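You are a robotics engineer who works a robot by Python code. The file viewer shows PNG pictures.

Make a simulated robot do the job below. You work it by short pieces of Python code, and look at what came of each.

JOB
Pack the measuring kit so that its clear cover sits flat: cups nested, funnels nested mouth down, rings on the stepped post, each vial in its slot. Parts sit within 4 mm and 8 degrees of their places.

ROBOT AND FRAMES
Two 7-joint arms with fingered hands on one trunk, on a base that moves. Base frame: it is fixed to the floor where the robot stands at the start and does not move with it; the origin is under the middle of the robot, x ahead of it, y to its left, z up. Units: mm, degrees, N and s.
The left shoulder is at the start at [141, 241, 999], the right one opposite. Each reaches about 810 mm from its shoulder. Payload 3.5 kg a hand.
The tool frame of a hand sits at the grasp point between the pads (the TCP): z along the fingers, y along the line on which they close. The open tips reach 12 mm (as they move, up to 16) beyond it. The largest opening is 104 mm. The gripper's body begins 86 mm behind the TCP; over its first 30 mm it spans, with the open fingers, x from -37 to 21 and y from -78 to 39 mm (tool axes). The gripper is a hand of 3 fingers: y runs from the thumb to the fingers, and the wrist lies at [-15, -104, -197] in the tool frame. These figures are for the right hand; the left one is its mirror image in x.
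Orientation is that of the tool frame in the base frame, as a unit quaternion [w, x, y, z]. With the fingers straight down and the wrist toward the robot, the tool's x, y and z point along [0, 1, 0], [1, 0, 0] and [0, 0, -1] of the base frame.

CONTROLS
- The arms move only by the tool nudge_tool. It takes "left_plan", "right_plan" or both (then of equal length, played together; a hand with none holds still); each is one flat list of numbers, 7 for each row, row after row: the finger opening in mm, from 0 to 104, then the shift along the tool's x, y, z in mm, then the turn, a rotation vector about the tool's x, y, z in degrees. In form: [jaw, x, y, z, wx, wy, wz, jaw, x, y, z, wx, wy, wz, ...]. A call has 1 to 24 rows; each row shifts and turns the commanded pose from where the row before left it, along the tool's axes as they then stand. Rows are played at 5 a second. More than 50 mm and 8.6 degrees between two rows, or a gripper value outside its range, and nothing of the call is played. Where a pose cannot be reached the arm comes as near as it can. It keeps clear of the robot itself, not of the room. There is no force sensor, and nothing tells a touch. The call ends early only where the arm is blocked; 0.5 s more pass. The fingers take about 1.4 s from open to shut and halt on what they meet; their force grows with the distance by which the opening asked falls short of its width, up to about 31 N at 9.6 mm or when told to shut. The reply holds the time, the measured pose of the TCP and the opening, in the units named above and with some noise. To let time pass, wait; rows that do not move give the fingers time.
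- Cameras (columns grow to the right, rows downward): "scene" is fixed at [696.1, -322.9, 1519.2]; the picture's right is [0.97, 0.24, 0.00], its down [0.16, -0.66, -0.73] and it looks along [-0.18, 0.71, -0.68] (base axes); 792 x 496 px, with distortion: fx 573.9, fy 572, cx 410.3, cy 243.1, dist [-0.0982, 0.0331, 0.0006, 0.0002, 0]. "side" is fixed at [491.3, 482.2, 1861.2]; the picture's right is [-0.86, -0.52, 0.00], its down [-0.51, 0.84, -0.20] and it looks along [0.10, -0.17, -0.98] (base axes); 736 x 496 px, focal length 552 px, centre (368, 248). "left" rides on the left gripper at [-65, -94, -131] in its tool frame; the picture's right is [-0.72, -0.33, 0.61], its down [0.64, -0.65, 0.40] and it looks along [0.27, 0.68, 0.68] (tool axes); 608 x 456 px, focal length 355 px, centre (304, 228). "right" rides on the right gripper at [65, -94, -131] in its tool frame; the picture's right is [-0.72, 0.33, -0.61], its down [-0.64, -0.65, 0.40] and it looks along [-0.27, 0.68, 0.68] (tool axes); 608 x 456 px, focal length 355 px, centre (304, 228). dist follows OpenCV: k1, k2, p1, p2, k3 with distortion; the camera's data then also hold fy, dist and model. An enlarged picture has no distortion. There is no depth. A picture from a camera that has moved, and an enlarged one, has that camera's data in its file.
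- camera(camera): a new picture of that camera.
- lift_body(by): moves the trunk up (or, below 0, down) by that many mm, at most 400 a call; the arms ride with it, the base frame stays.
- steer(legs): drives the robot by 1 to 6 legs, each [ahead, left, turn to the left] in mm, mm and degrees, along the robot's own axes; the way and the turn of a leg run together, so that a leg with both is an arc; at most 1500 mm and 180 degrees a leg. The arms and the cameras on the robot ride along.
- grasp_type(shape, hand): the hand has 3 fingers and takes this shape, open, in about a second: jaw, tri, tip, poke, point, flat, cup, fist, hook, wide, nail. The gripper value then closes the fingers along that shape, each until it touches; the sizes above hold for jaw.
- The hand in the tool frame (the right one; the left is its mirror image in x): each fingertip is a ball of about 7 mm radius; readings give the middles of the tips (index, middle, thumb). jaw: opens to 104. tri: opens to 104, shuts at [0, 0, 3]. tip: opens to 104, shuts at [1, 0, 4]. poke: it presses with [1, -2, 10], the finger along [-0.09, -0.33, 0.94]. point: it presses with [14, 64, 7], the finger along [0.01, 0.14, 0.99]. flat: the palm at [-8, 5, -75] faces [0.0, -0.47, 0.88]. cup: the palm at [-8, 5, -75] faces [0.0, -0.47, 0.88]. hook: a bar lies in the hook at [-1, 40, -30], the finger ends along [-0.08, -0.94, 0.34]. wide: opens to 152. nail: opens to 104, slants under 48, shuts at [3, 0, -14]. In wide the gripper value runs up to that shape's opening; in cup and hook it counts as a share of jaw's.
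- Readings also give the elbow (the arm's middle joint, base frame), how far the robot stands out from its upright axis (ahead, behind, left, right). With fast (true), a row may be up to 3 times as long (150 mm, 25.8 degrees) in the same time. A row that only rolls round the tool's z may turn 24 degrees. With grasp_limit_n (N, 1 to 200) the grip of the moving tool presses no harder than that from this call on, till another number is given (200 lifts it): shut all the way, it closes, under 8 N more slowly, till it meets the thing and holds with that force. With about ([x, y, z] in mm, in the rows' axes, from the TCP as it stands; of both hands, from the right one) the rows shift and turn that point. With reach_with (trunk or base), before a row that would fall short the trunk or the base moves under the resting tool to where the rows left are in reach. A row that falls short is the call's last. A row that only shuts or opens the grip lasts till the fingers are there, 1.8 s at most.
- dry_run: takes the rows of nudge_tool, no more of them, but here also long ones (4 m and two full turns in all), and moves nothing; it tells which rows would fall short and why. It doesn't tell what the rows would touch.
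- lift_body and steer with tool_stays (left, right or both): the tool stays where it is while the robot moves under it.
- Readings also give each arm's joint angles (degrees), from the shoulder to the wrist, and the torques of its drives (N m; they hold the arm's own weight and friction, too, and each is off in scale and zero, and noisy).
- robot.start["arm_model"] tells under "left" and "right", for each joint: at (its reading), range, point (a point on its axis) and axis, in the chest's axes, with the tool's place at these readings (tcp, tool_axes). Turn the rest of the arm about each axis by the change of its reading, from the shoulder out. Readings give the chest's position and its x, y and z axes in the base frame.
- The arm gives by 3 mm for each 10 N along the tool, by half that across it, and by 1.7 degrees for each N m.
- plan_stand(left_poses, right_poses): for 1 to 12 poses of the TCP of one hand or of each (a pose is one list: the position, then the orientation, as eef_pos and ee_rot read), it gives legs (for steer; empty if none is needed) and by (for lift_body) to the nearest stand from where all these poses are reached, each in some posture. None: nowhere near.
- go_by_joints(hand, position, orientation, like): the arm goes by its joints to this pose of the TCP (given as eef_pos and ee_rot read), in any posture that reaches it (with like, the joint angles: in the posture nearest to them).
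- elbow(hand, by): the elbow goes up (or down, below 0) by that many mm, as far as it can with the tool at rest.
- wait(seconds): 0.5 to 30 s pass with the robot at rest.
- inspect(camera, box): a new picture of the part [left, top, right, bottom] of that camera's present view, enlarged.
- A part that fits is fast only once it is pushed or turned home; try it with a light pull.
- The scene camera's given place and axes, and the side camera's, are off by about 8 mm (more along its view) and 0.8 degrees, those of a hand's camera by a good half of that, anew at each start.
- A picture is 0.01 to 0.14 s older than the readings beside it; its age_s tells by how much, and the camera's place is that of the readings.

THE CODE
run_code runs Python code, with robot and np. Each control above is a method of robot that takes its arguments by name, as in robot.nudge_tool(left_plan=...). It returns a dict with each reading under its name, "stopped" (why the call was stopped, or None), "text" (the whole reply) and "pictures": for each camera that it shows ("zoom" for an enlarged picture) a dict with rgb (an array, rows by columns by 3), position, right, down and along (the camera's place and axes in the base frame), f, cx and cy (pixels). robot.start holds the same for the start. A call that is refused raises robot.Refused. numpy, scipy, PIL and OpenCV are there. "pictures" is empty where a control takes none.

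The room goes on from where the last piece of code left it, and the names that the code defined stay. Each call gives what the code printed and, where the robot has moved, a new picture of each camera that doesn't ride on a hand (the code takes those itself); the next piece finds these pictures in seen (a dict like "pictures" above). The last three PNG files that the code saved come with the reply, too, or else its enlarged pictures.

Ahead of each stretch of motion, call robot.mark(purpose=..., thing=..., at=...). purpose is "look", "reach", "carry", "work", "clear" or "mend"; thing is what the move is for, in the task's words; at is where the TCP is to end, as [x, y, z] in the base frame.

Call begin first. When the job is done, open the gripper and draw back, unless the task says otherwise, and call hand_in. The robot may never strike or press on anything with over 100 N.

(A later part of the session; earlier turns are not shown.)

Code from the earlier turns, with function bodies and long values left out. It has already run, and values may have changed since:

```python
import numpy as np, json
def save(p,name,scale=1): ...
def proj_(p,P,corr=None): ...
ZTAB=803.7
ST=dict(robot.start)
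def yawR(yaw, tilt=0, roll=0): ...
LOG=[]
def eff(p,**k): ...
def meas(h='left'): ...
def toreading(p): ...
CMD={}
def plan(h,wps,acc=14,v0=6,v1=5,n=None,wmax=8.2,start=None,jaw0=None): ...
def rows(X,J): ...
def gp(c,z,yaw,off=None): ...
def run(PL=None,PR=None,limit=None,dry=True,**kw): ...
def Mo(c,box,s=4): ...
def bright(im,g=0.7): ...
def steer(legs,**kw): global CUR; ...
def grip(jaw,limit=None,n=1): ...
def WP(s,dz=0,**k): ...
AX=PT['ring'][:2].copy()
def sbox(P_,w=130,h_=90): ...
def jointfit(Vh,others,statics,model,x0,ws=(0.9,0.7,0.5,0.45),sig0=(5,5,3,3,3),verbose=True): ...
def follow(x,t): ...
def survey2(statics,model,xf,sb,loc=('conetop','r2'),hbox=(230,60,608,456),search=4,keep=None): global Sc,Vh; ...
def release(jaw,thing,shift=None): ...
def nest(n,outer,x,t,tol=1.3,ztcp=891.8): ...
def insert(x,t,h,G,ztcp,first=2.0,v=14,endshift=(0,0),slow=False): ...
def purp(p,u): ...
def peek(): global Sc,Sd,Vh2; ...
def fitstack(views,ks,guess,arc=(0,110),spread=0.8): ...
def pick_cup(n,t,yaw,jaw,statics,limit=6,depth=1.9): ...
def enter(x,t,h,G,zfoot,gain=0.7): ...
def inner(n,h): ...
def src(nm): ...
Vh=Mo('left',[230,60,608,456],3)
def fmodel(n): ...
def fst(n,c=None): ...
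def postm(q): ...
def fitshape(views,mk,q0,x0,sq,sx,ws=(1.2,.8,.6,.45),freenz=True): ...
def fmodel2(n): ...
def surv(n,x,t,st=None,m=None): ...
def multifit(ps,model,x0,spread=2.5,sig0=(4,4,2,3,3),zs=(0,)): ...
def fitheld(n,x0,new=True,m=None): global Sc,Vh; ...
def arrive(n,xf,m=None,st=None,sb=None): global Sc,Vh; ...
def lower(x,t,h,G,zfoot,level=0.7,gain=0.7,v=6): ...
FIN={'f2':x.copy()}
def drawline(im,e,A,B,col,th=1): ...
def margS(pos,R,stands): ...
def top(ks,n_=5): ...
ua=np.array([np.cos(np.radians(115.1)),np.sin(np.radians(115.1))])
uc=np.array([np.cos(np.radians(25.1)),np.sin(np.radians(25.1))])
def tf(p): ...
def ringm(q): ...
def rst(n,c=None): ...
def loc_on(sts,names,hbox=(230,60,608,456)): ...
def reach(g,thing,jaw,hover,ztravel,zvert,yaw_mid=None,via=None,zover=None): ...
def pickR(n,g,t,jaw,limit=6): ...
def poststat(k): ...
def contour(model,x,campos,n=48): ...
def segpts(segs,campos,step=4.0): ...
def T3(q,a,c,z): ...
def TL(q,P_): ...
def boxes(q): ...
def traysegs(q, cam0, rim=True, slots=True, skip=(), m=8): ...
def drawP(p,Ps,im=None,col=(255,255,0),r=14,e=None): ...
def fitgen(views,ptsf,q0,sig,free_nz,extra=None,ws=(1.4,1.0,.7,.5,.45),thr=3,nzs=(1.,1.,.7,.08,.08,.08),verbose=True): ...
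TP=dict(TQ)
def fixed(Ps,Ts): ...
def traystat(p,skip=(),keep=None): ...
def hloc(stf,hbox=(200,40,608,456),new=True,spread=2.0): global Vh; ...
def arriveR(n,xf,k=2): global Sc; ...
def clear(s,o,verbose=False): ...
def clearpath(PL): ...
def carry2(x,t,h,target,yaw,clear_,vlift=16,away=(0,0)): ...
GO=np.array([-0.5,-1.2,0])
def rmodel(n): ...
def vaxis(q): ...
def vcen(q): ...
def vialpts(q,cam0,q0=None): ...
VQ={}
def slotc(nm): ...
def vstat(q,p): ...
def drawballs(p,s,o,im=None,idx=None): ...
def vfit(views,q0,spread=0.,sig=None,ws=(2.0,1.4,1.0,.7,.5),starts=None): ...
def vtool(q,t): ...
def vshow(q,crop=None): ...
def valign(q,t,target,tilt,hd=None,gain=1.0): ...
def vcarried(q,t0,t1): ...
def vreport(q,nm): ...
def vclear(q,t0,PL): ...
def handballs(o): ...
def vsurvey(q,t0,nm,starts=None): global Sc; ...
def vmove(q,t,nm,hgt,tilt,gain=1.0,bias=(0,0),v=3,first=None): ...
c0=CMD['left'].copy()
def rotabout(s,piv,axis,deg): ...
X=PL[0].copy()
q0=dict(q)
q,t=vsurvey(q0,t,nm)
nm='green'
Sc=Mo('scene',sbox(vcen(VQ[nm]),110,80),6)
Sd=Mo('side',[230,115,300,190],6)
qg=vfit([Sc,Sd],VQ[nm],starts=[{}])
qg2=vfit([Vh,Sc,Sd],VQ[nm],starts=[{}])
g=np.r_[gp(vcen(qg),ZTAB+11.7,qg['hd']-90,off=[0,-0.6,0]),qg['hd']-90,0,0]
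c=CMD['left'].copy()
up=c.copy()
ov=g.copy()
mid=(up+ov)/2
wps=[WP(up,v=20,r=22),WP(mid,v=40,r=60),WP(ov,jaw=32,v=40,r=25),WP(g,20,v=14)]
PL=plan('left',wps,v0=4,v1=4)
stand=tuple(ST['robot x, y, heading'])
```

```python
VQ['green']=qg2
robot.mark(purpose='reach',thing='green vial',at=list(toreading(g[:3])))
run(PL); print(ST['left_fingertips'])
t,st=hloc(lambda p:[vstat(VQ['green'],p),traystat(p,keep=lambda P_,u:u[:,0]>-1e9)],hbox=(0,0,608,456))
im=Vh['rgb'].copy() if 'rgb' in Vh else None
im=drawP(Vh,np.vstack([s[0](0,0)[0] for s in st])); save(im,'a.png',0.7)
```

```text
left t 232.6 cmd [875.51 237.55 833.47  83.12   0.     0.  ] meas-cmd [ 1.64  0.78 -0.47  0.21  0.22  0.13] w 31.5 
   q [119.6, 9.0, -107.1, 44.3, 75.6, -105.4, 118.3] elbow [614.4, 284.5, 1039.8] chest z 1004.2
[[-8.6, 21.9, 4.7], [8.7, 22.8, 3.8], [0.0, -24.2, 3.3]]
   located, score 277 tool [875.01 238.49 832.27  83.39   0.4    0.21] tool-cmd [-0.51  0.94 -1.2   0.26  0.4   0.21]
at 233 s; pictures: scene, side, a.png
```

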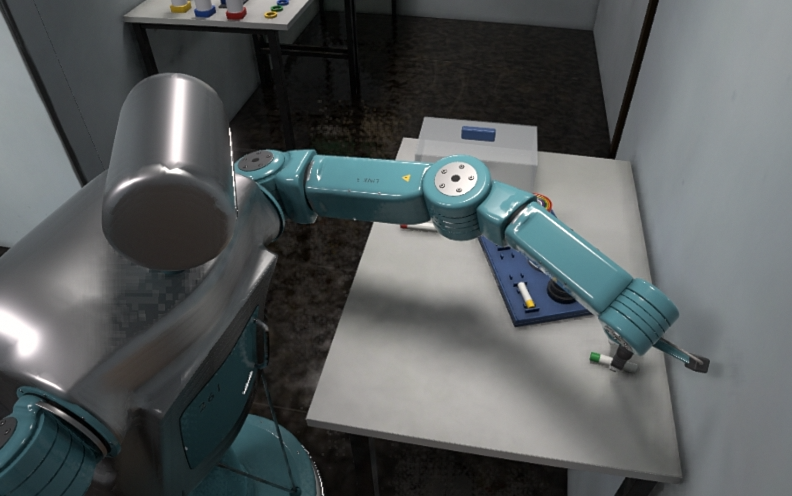

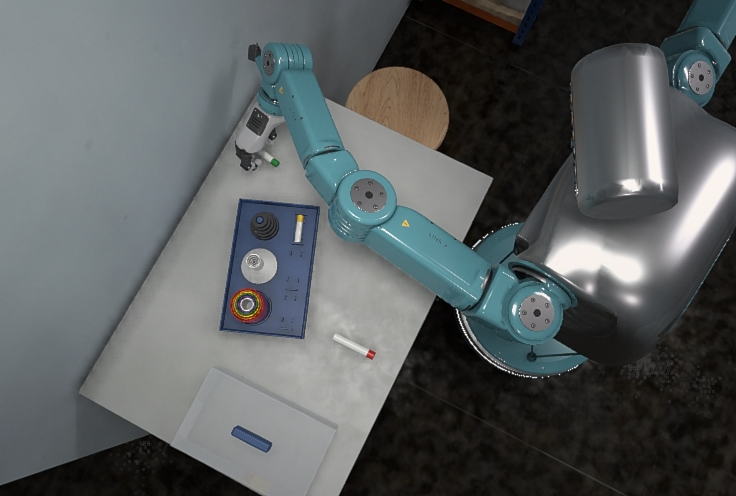

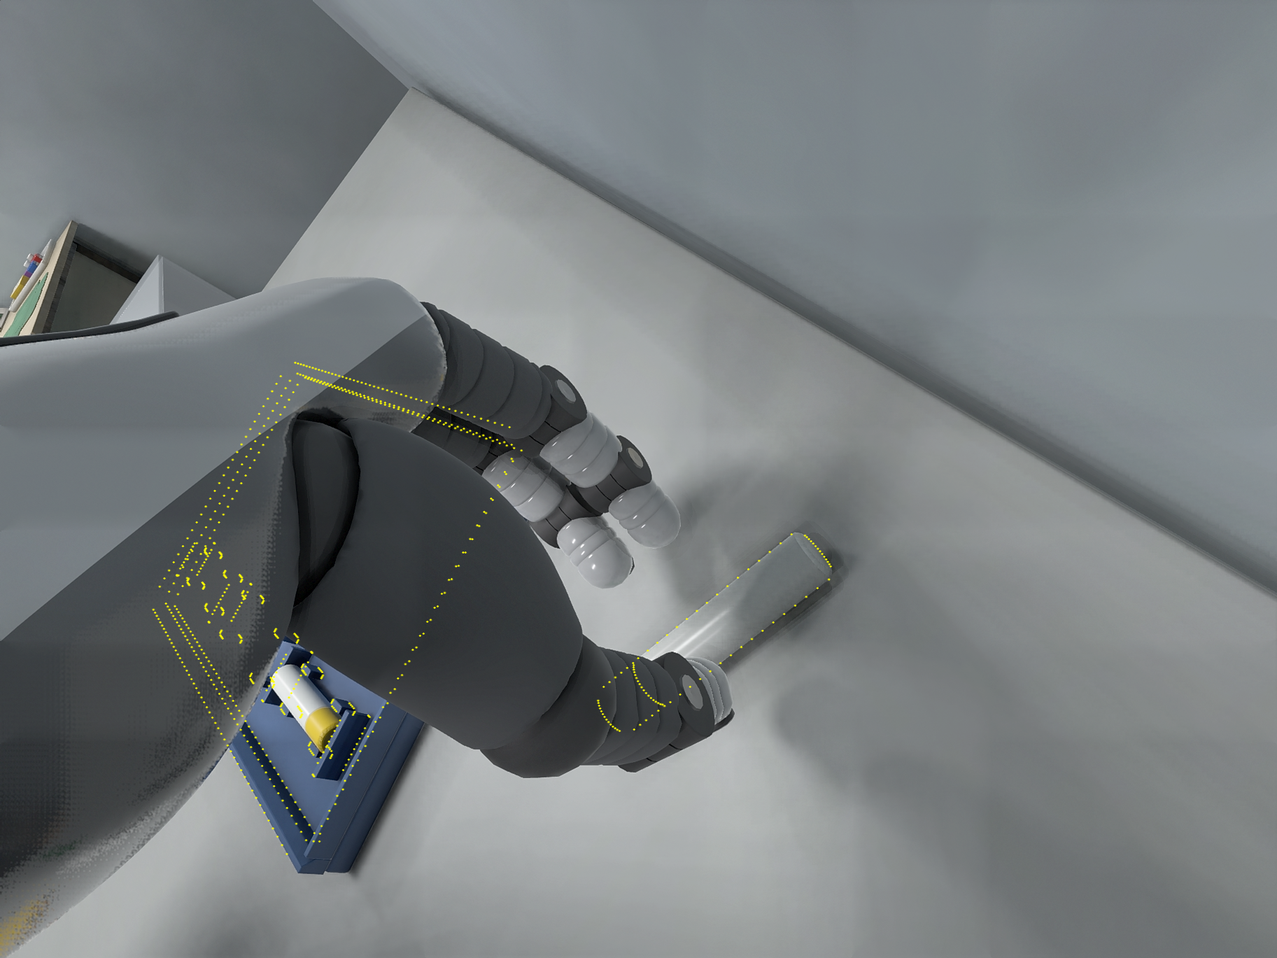

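```python
CMD['left'][:3]=t[:3]+[0,0,0.2]
g[2]=ZTAB+11.8
PL=plan('left',[WP(g,v=9)],v0=4,v1=2); print(len(PL[1]))
run(PL); print(ST['left_fingertips'])
t,st=hloc(lambda p:[vstat(VQ['green'],p),traystat(p,keep=lambda P_,u:u[:,0]>-1e9)],hbox=(0,0,608,456))
im=drawP(Vh,np.vstack([s[0](0,0)[0] for s in st])); save(im,'a.png',0.7)
vtool(VQ['green'],t)
```

```text
3
left t 233.6 cmd [875.51 237.55 813.57  83.12   0.     0.  ] meas-cmd [ 1.03 -1.01 -1.47  0.1   0.22  0.13] w 31.5 
   q [117.7, 9.1, -106.9, 44.7, 74.7, -104.2, 119.6] elbow [615.9, 283.2, 1028.9] chest z 1004.1
[[-8.6, 21.9, 4.7], [8.7, 22.8, 3.8], [0.0, -24.2, 3.3]]
   located, score 239 tool [875.18 236.44 814.58  83.13   0.18   0.02] tool-cmd [-0.33 -1.1   1.01  0.    0.18  0.02]
   vial in tool [-0.22  0.56  6.55] axis off (y,z) deg [0.01 0.14]
at 234 s; pictures: scene, side, a.png
```

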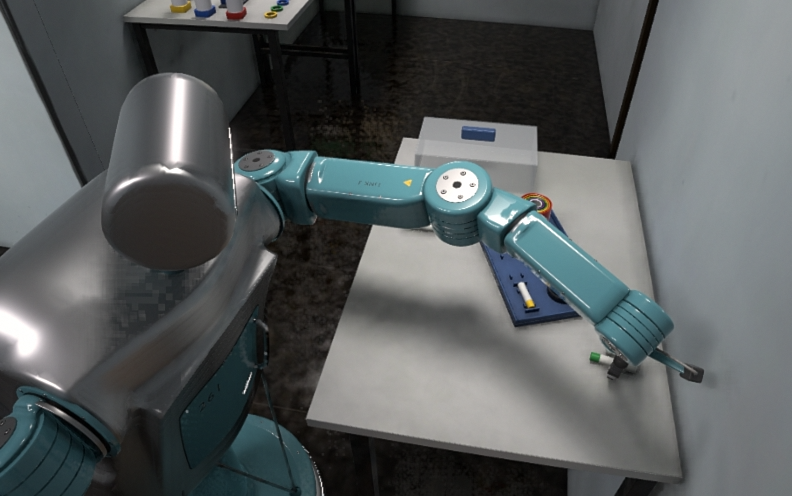

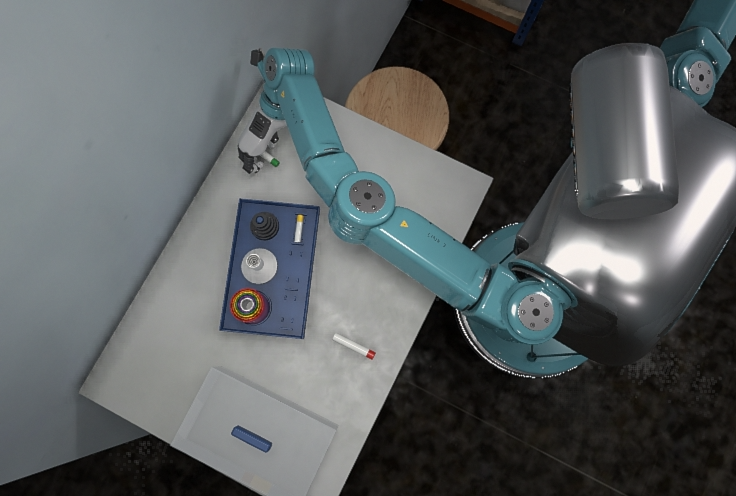

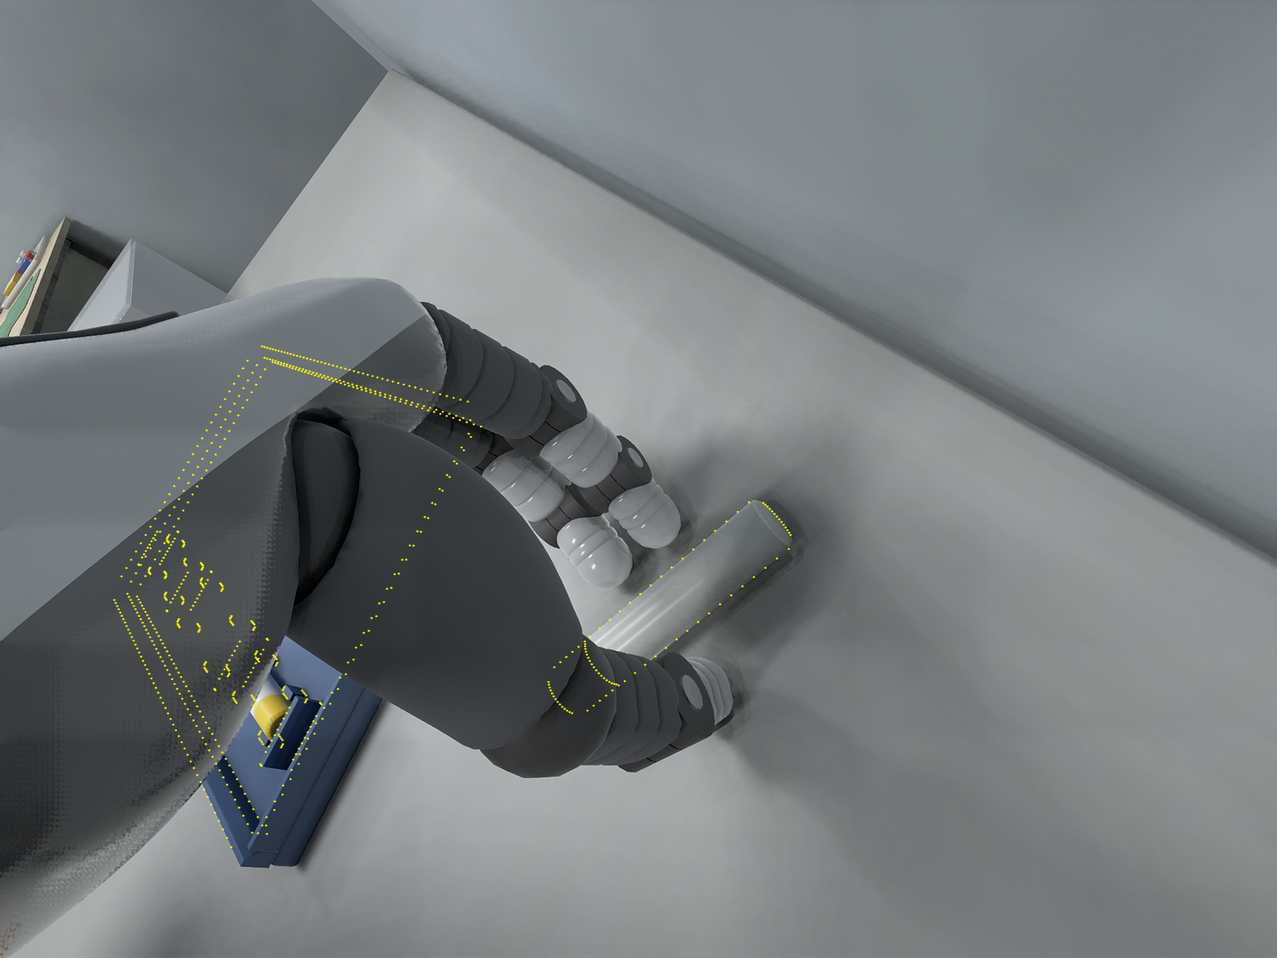

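```python
im=drawP(Vh,np.vstack([s[0](0,0)[0] for s in st]))
save(bright(im[650:1050,800:1250]),'a.png',2.6); save(bright(im[880:1270,260:600]),'b.png',2.6)
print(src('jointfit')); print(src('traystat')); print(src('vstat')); print(ST['left_torques'] if 'left_torques' in ST else [k for k in ST])
```

```text
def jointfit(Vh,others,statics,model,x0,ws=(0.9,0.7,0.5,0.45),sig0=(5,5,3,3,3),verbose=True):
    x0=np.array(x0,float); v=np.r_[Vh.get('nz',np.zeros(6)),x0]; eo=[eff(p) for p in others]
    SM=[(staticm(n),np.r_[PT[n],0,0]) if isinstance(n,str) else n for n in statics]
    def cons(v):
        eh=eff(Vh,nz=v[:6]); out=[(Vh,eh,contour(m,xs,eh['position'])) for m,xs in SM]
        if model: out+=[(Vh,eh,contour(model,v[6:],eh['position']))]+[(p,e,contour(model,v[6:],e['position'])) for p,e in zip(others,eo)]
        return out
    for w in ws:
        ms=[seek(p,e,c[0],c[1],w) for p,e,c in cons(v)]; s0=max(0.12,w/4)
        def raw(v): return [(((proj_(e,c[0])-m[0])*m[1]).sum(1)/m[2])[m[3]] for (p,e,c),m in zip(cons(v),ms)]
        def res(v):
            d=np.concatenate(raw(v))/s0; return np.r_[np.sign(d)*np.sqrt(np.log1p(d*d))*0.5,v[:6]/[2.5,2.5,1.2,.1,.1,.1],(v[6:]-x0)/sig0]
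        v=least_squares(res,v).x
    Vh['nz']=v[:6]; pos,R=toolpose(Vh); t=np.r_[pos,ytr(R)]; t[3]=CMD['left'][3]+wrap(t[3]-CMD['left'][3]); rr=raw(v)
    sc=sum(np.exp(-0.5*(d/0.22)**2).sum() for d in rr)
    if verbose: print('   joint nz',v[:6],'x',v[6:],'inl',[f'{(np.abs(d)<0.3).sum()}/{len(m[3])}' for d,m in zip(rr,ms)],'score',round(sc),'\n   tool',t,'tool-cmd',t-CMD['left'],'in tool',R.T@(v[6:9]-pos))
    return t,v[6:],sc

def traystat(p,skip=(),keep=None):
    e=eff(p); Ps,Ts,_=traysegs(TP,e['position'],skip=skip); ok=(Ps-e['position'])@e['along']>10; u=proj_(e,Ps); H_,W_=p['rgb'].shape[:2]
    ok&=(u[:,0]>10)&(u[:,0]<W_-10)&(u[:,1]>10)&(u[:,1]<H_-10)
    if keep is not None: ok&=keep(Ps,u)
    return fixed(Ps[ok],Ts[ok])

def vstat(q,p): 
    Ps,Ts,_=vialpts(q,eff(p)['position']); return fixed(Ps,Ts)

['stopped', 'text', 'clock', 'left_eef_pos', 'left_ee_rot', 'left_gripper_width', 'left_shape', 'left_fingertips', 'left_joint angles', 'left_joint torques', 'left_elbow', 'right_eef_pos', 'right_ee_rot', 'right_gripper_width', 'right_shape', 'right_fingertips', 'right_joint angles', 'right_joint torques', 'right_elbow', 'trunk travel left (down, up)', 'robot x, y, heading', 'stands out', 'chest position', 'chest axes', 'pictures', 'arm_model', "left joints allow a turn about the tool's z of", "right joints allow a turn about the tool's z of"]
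at 234 s; pictures: a.png, b.png
```

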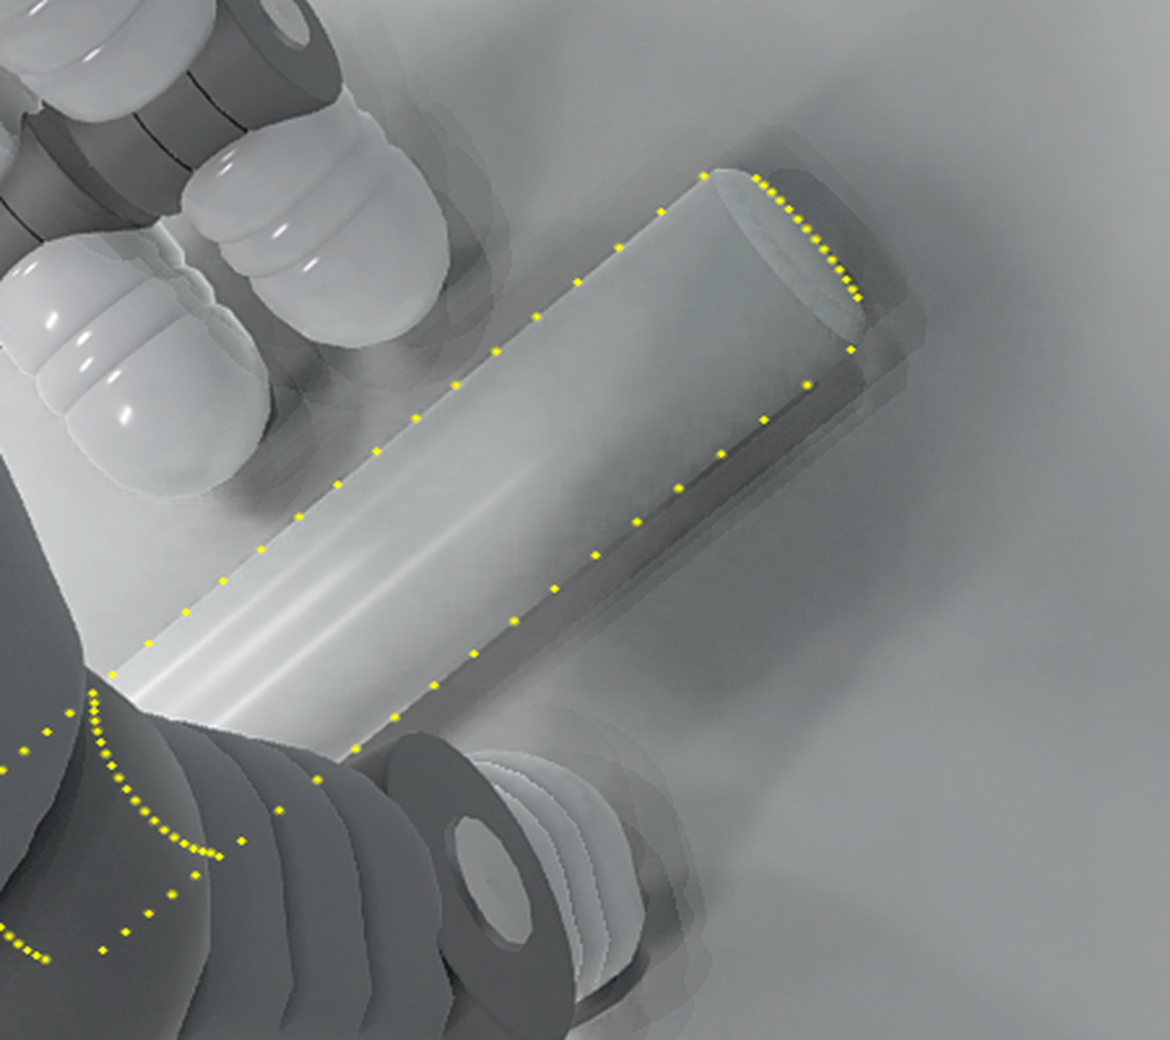

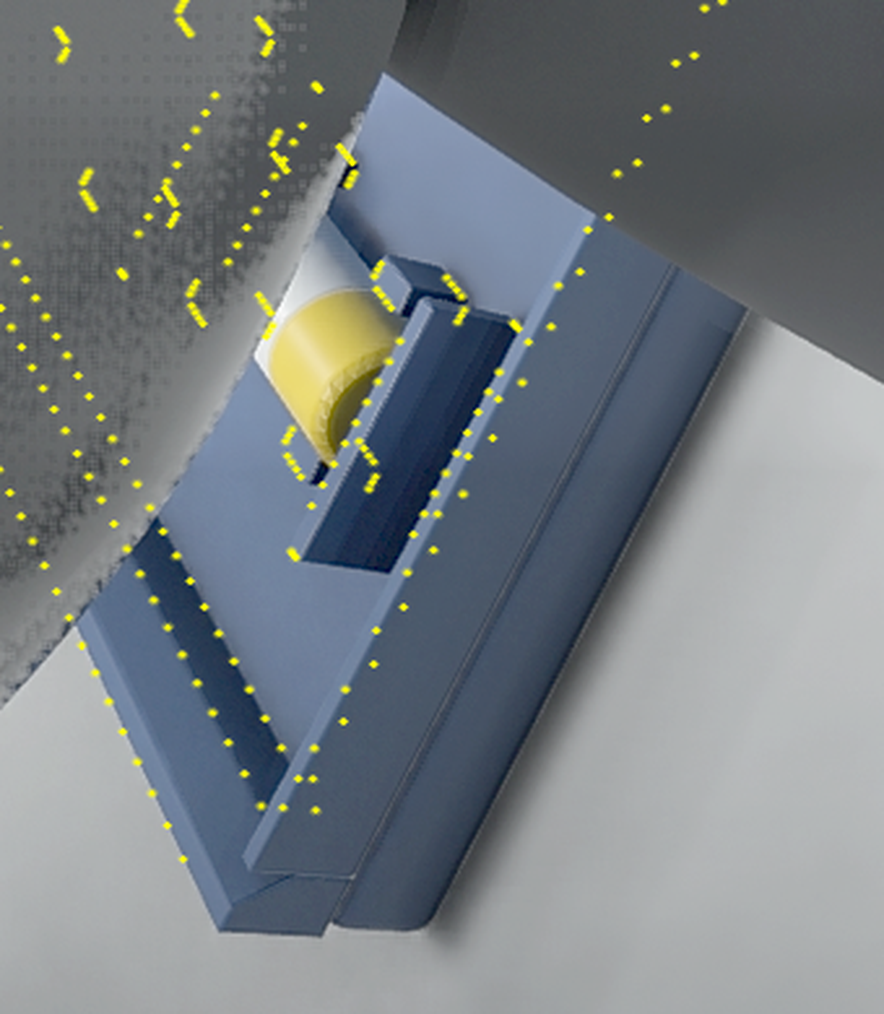

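```python
from matplotlib.path import Path as _P
```

```text
Traceback (most recent call last):
  File "code159", line 1, in <module>
    from matplotlib.path import Path as _P
ModuleNotFoundError: No module named 'matplotlib'
at 234 s; pictures: none, as the robot has not moved
```

```python
import cv2
def inpoly(u,poly): 
    poly=np.array(poly,np.float32); return np.array([cv2.pointPolygonTest(poly,(float(a),float(b)),False)>0 for a,b in u])
sc_=1/0.7
pt=np.array([[292,642],[378,690],[280,880],[230,880],[200,785],[255,705]])*sc_
pv=np.array([[600,632],[700,550],[760,480],[830,540],[665,655],[640,650]])*sc_
def vst(q,p,poly):
    Ps,Ts,_=vialpts(q,eff(p)['position']); ok=inpoly(proj_(eff(p),Ps),poly); return fixed(Ps[ok],Ts[ok])
st=[vst(VQ['green'],Vh,pv),traystat(Vh,keep=lambda P_,u:inpoly(u,pt)&(TL(TP,P_)[...,0]<-90 if False else True))]
nz0=Vh['nz'].copy(); al=eff(Vh)['along']
for d in(-1,0,1,2,3):
    Vh['nz']=nz0+np.r_[np.array([-0.3,0.8,-1])*d,0,0,0]
    tt,_,sc=jointfit(Vh,[],st,None,np.zeros(5),ws=(.9,.6,.45),verbose=False); print(d,round(sc,1),tt,Vh['nz'])
p_,R_=meas('left'); print(p_, ST['left_joint torques'], LOG[-2].get('left_joint torques'))
```

```text
-1 108.5 [875.14 236.84 814.09  83.28   0.23   0.13] [-0.23 -0.21  0.65  0.04 -0.04  0.08]
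0 108.5 [875.14 236.84 814.08  83.28   0.23   0.14] [-0.23 -0.21  0.65  0.04 -0.04  0.08]
1 107.7 [875.14 236.84 814.08  83.28   0.23   0.14] [-0.23 -0.21  0.64  0.04 -0.04  0.08]
2 77.9 [874.92 238.2  812.14  83.23   0.26   0.14] [-0.54  1.03 -1.35 -0.01 -0.04  0.04]
3 73.8 [874.9  238.5  811.82  83.11   0.26   0.16] [-0.73  1.21 -1.7  -0.08 -0.07 -0.05]
[876.55 236.53 812.1 ] [15.87, 0.72, 3.43, -1.31, -0.6, -0.27, 0.08] [14.78, 0.81, 3.51, -1.24, -0.65, -0.09, 0.07]
at 234 s; pictures: none, as the robot has not moved
```

```python
Vh['nz']=nz0; t,_,sc=jointfit(Vh,[],st,None,np.zeros(5),ws=(.9,.6,.45),verbose=False)
grip(0,limit=6); print(ST['left_fingertips'])
t,st=hloc(lambda p:[traystat(p,keep=lambda P_,u:inpoly(u,pt))],hbox=(0,0,608,456),spread=1.0)
Sc=Mo('scene',sbox(vcen(VQ[nm]),110,80),6); Sd=Mo('side',[230,115,300,190],6)
q=vfit([Vh,Sc,Sd],VQ[nm],starts=[dict(hd=b) for b in(-5,-2,0,2,5)]); vtool(q,t); vshow(q,crop=(700,550,1350,1150))
```

```text
left t 235.3 cmd [875.51 237.55 813.57  83.12   0.     0.  ] meas-cmd [ 1.03 -1.01 -0.97  0.1   0.22  0.13] w 6.7 
   q [117.7, 9.1, -106.9, 44.7, 74.8, -104.2, 119.6] elbow [613.4, 289.1, 1028.7] chest z 1004.1
[[-9.7, 8.0, 5.6], [8.5, 9.3, 3.8], [0.5, -14.5, 3.2]]
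   located, score 84 tool [874.28 237.16 814.03  83.24   0.21   0.16] tool-cmd [-1.24 -0.39  0.46  0.11  0.21  0.16]
   scores [171, 165, 164, 156, 154] {'x': 875.59, 'y': 236.66, 'z': 808.47, 'hd': 168.35, 'pt': -1.05}
   vial in tool [-1.38 -0.37  5.55] axis off (y,z) deg [4.88 1.22]
at 235 s; pictures: scene, side, a.png, b.png
```

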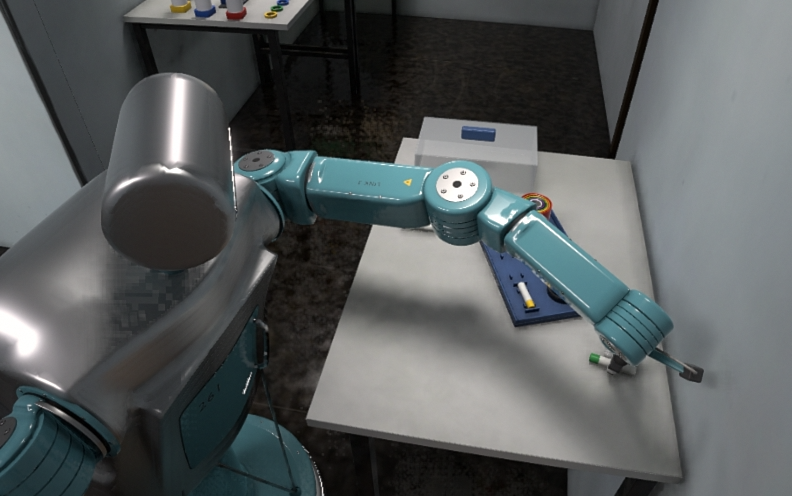

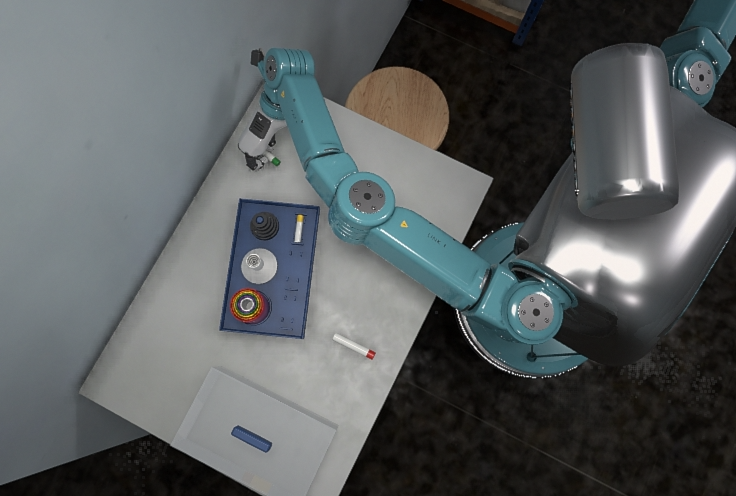

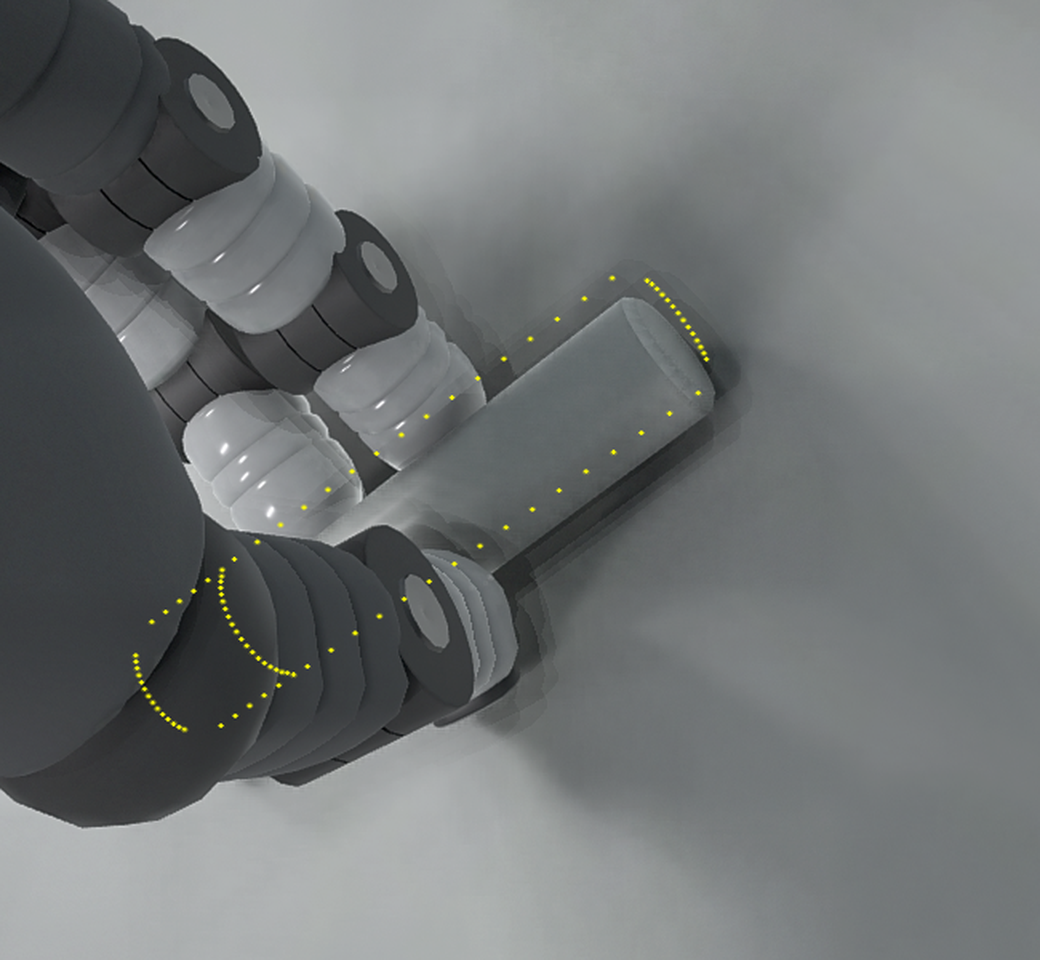

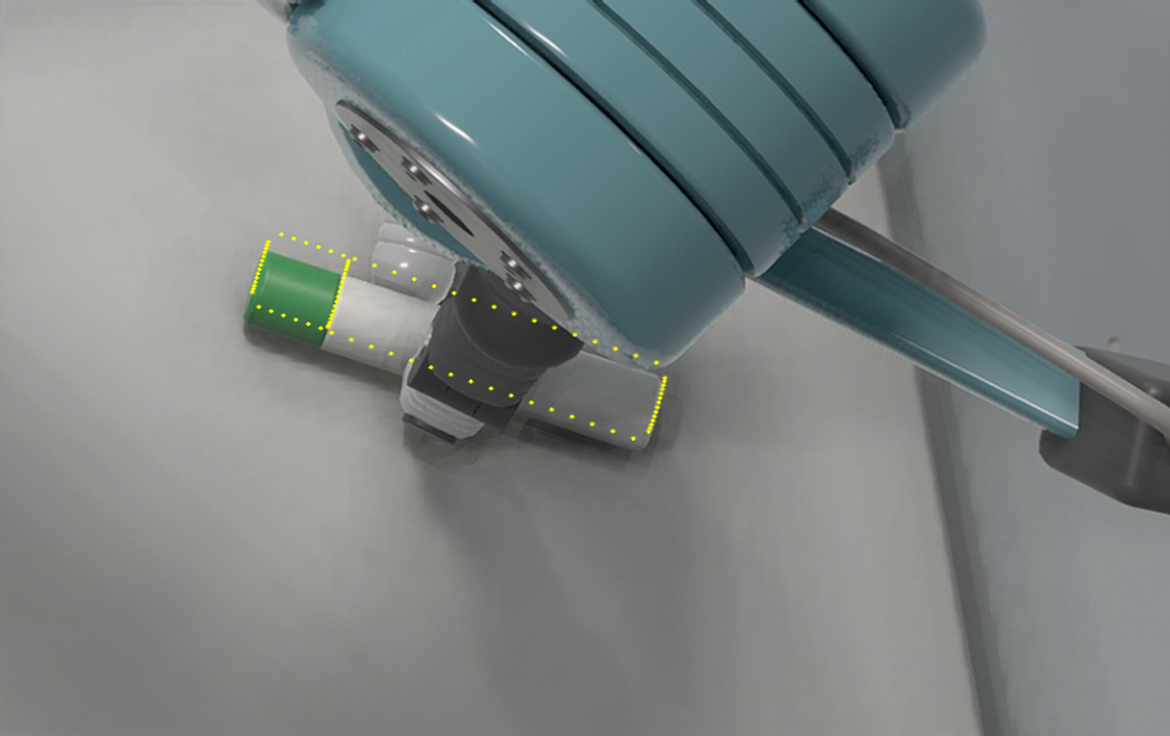

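```python
q0=dict(VQ[nm]); q0['y']-=3.6; q0['x']-=0.4
q=vfit([Vh,Sc,Sd],q0,starts=[dict(hd=b,y=c) for b in(-4,-2,0) for c in(-.7,0,.7)]); vtool(q,t); vshow(q,crop=(700,550,1350,1150))
CMD['left'][:3]=t[:3]
for tl in(16,20,22,25):
    g=valign(vcarried(q,t,np.r_[t[:3],25,0,0]),np.r_[t[:3],25,0,0],slotc(nm)+[0,0,4.5],tl) if False else None
def placepose(q,t,nm,hgt,tilt,yaw0=25):
    c_=CMD['left'].copy(); t2=np.r_[t[:3],yaw0,0,0]; q2=vcarried(q,t,t2); CMD['left']=t2.copy()
    g=valign(q2,t2,slotc(nm)+[0,0,hgt],tilt); CMD['left']=c_; return g
for tl in(14,17,20,23,26):
    g=placepose(q,t,nm,4.5,tl); print(tl,g,clear(g,10),clear(g,20)['cups'],margS(g[:3],yawR(*g[3:]),[(x,64.3,-5) for x in(150,130,110,100,90,80)])[0].round())
```

```text
scores [188, 183, 183, 182, 181, 181] {'x': 874.51, 'y': 233.31, 'z': 808.21, 'hd': 170.89, 'pt': -0.03}
   vial in tool [-0.7  -3.82  5.8 ] axis off (y,z) deg [2.34 0.19]
14 [665.69 476.78 828.76  27.55  14.    -0.39] {'wall': (245.5, 7), 'cups': (-8.2, 19), 'funnel': (43.4, 2), 'post': (119.2, 3)} (-10.6, 19) [ 5. 11. 17. 20. 23. 26.]
17 [665.37 476.64 828.87  27.58  16.99  -0.52] {'wall': (247.8, 7), 'cups': (-5.7, 19), 'funnel': (44.2, 2), 'post': (119.7, 3)} (-8.1, 19) [ 3.  8. 14. 17. 20. 23.]
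20 [665.05 476.49 828.96  27.62  19.99  -0.66] {'wall': (250.2, 7), 'cups': (-3.1, 19), 'funnel': (45.0, 1), 'post': (120.3, 3)} (-5.4, 19) [ 0.  6. 11. 14. 18. 21.]
23 [664.73 476.34 829.03  27.68  22.99  -0.8 ] {'wall': (252.6, 7), 'cups': (-0.4, 19), 'funnel': (45.6, 1), 'post': (120.8, 3)} (-2.7, 19) [-2.  3.  9. 12. 15. 18.]
26 [664.41 476.18 829.08  27.74  25.98  -0.95] {'wall': (255.1, 7), 'cups': (2.4, 19), 'funnel': (46.3, 0), 'post': (121.4, 2)} (0.2, 19) [-4.  1.  7. 10. 13. 16.]
at 235 s; pictures: a.png, b.png
```

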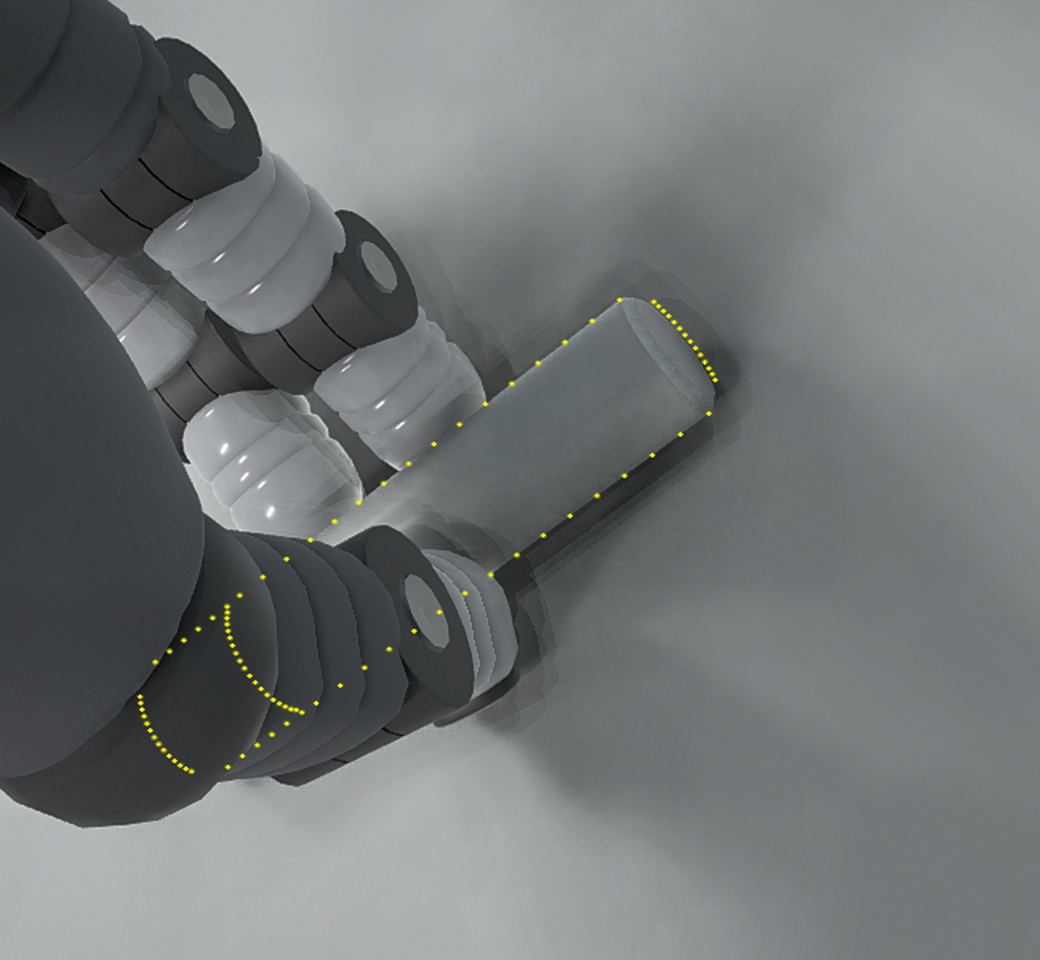

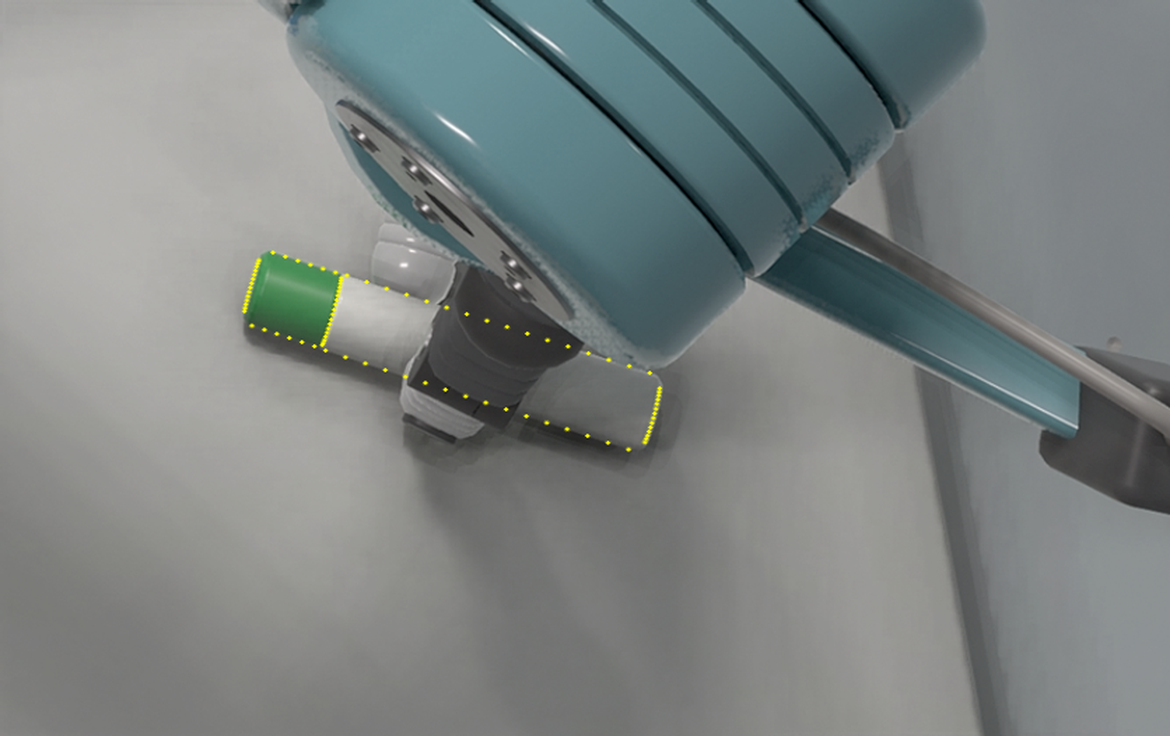

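```python
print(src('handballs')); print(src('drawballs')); print(np.round(handballs(6),1)); print(AX, TL(TP,AX))
```

```text
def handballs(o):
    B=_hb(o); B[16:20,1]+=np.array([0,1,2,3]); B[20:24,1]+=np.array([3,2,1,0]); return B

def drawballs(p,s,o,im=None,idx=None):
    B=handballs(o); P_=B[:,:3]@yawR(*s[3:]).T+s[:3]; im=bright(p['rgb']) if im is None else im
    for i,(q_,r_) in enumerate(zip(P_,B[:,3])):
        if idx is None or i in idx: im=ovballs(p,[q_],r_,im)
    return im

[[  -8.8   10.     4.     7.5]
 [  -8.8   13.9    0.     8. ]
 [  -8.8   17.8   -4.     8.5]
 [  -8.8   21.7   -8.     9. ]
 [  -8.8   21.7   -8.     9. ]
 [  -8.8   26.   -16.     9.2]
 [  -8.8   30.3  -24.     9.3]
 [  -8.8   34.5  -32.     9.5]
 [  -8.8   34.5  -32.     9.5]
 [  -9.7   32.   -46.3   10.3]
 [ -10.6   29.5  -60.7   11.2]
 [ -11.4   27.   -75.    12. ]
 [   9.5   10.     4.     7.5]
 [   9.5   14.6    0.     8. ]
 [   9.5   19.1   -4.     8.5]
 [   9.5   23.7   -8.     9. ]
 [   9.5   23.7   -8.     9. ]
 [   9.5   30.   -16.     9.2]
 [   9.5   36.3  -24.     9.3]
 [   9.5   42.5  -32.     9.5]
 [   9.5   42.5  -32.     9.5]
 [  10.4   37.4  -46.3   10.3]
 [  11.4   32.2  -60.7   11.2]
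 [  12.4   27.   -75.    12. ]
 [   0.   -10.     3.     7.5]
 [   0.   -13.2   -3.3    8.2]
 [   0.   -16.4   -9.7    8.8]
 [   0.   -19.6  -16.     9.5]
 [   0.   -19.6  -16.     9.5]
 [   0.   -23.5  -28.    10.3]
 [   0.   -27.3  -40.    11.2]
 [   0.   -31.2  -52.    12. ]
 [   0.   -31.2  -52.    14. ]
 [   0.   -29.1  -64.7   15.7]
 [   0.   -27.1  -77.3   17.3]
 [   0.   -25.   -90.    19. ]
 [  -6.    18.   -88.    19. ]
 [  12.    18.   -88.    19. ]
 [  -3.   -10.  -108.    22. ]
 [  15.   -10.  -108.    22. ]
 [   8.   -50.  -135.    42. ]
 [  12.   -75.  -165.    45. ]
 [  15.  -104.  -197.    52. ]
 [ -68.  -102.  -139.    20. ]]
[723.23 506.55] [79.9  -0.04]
at 235 s; pictures: none, as the robot has not moved
```

```python
def clear2(s,of,ot):
    B=handballs(of); B[24:36]=handballs(ot)[24:36]; P_=B[:,:3]@yawR(*s[3:]).T+s[:3]; r=B[:,3]
    A=np.array([TL(TP,p) for p in P_]); d=np.maximum(np.abs(A[:,1]+100.6)-1.2,0); dz=np.maximum(P_[:,2]-820.4,0); rim=np.hypot(d,dz)-r
    dd=np.hypot(*(P_[:,:2]-AX[:2]-[-.9,1.3]).T)-29.9; dz=P_[:,2]-877.2; cups=np.where((dd>0)&(dz>0),np.hypot(dd,dz),np.maximum(dd,dz))-r
    fl=P_[:,2]-r-811.3+0.5
    return 'rim %.1f(%d) cups %.1f(%d) floor %.1f(%d)'%(rim.min(),rim.argmin(),cups.min(),cups.argmin(),fl.min(),fl.argmin())
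for tl in(22,24,26,28,30,32):
    g=placepose(q,t,nm,5.2,tl); print(tl,clear2(g,3.5,15),'| open',clear2(g,13,22),margS(g[:3],yawR(*g[3:]),[(x,64.3,-5) for x in(110,100,90,80,70)])[0].round())
# other picks from the candidate stands
for x in(100,90,80,70):
    S_=[(x,64.3,-5)]
    gr=np.r_[vcen(VQ['red'])[:2],814,VQ['red']['hd']+90,0,0]
    print(x,'red',margS(gr[:3],yawR(*gr[3:]),S_)[0].round(),margS(gr[:3],yawR(gr[3]+180),S_)[0].round(),'slotB',margS(slotc('red')+[0,0,8],yawR(25,8),S_)[0].round(),'cover',margS([588,691,890],yawR(96),S_)[0].round(),margS([588,691,985],yawR(96),S_)[0].round(),'on tray',margS([737,425,985],yawR(25),S_)[0].round(),margS([737,425,900],yawR(25),S_)[0].round())
```

```text
22 rim 6.4(26) cups 0.2(19) floor 3.2(24) | open rim 3.5(26) cups -2.0(19) floor 1.9(24) [10. 13. 16. 19. 22.]
24 rim 5.7(26) cups 2.0(19) floor 2.8(24) | open rim 2.7(26) cups -0.2(19) floor 1.4(24) [ 8. 11. 14. 17. 20.]
26 rim 4.8(27) cups 3.8(19) floor 2.4(24) | open rim 2.0(26) cups 1.7(19) floor 0.9(24) [  7.  10.  13.  16. -28.]
28 rim 3.8(27) cups 5.7(19) floor 2.1(24) | open rim 1.2(26) cups 3.7(19) floor 0.4(24) [ 6.  9. 12. 15. 18.]
30 rim 2.8(27) cups 7.6(19) floor 1.7(24) | open rim 0.6(26) cups 5.7(19) floor -0.1(24) [ 5.  8. 11. 14. 17.]
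32 rim 1.7(27) cups 9.6(19) floor 1.3(24) | open rim -0.5(27) cups 7.8(19) floor -0.5(24) [ 4.  7. 10. 13.  4.]
100 red [33.] [-4.] slotB [29.] cover [28.] [23.] on tray [24.] [32.]
90 red [33.] [-4.] slotB [32.] cover [28.] [23.] on tray [25.] [34.]
80 red [33.] [-2.] slotB [35.] cover [5.] [-0.] on tray [25.] [34.]
70 red [33.] [3.] slotB [36.] cover [9.] [0.] on tray [25.] [34.]
at 235 s; pictures: none, as the robot has not moved
```

```python
gC=placepose(q,t,nm,5.0,27)
robot.mark(purpose='carry',thing='green vial',at=list(toreading(gC[:3])))
c=CMD['left'].copy(); up=c.copy(); up[2]=850; up2=up.copy(); up2[:3]+=[-22,6,12]; up2[3]-=6
PL=plan('left',[WP(up,v=16,r=18),WP(up2,v=20)],v0=3,v1=8); print(np.round(PL[0],1)); print(clearpath((PL[0],[6]*len(PL[1]))))
run(PL); print(ST['left_fingertips'])
q=vcarried(q,t,CMD['left']); t=CMD['left'].copy(); print(ST['stands out'])
if ST['left_gripper_width']>4:
    steer([[-60,0,0]]); print(CMD['left'],t,ST['left_fingertips'])
    q=vcarried(q,t,CMD['left']); t=CMD['left'].copy()
```

```text
[[874.3 237.2 814.   83.1   0.    0. ]
 [874.3 237.2 820.1  83.1   0.    0. ]
 [874.3 237.2 832.7  83.1   0.    0. ]
 [871.3 238.  846.   82.3   0.    0. ]
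 [861.5 240.6 856.8  79.6   0.    0. ]
 [852.3 243.2 862.   77.1   0.    0. ]]
{'wall': (22.7, 0, 43), 'cups': (217.8, 4, 19), 'funnel': (150.4, 0, 19), 'post': (78.2, 4, 19)}
left t 236.7 cmd [852.28 243.16 862.    77.12   0.     0.  ] meas-cmd [ 2.68 -1.78 -1.6   0.23  0.2   0.25] w 5.9 
   q [123.9, 17.2, -104.2, 61.5, 75.0, -108.3, 120.1] elbow [607.6, 329.1, 1060.5] chest z 1004.1
[[-9.1, 8.2, 3.9], [8.5, 9.3, 3.8], [1.5, -14.3, 2.7]]
[752.0, 240.0, 376.0, 606.0]
stand [92.2, 74.0, -5.1] chest [214.2, 59.6, 1003.2] t 237.9 stopped None
left t 237.9 pos [793.2, 247.2, 861.8] yaw 77.6 z [-0.01  0.   -1.  ] w 5.9 q [123.9, 17.1, -104.2, 61.2, 75.0, -108.4, 120.0] stopped None
[793.57 248.22 861.8   77.47   0.     0.  ] [852.28 243.16 862.    77.12   0.     0.  ] [[-9.1, 8.2, 3.9], [8.5, 9.3, 3.8], [1.5, -14.3, 2.7]]
at 238 s; pictures: scene, side
```

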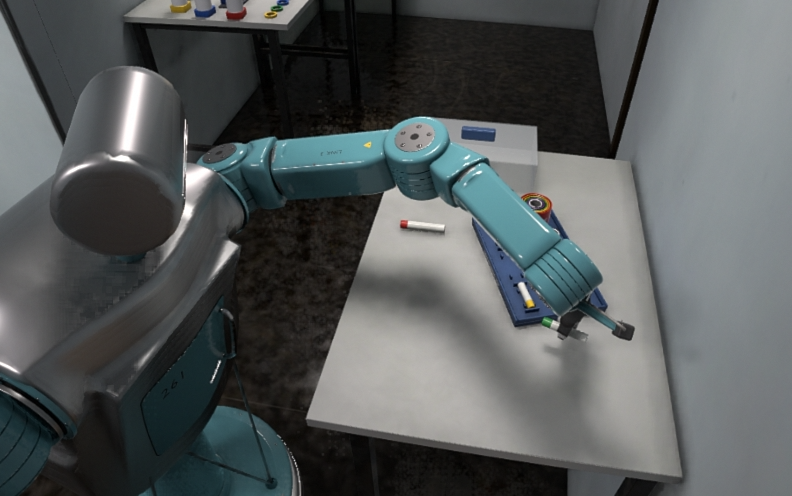

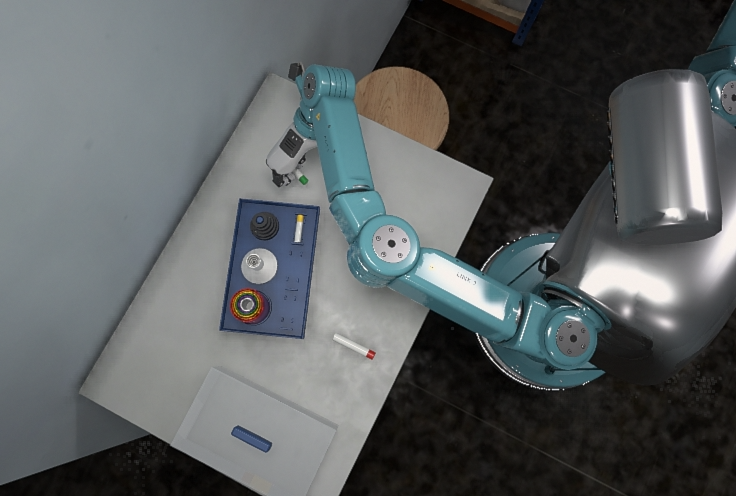

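```python
t1,st=hloc(lambda p:[traystat(p),poststat(p) if False else vstat(FIN['yellow'],p)],hbox=(0,0,608,456))
q0=vcarried(q,t,t1)
Sc=Mo('scene',sbox(vcen(q0),110,80),6); Sd=Mo('side',[265,140,335,210],6)
q=vfit([Vh,Sc,Sd],q0,starts=[dict(hd=b,pt=c) for b in(-2,0,2) for c in(-6,-3,0,3,6)]); t=t1; vtool(q,t)
im=drawP(Vh,st[0][0](0,0)[0],col=(0,255,0),r=10); save(drawP(Vh,vialpts(q,eff(Vh)['position'])[0],im=im),'a.png',.7); save(drawP(Sc,vialpts(q,eff(Sc)['position'])[0]),'b.png',1.2)
```

```text
located, score 186 tool [793.31 248.1  861.05  77.37   0.27   0.27] tool-cmd [-0.26 -0.12 -0.75 -0.11  0.27  0.27]
   scores [201, 201, 200, 200, 199, 198] {'x': 792.51, 'y': 244.37, 'z': 854.86, 'hd': 163.57, 'pt': -0.85}
   vial in tool [-0.06 -3.85  6.18] axis off (y,z) deg [3.79 1.14]
at 238 s; pictures: a.png, b.png
```

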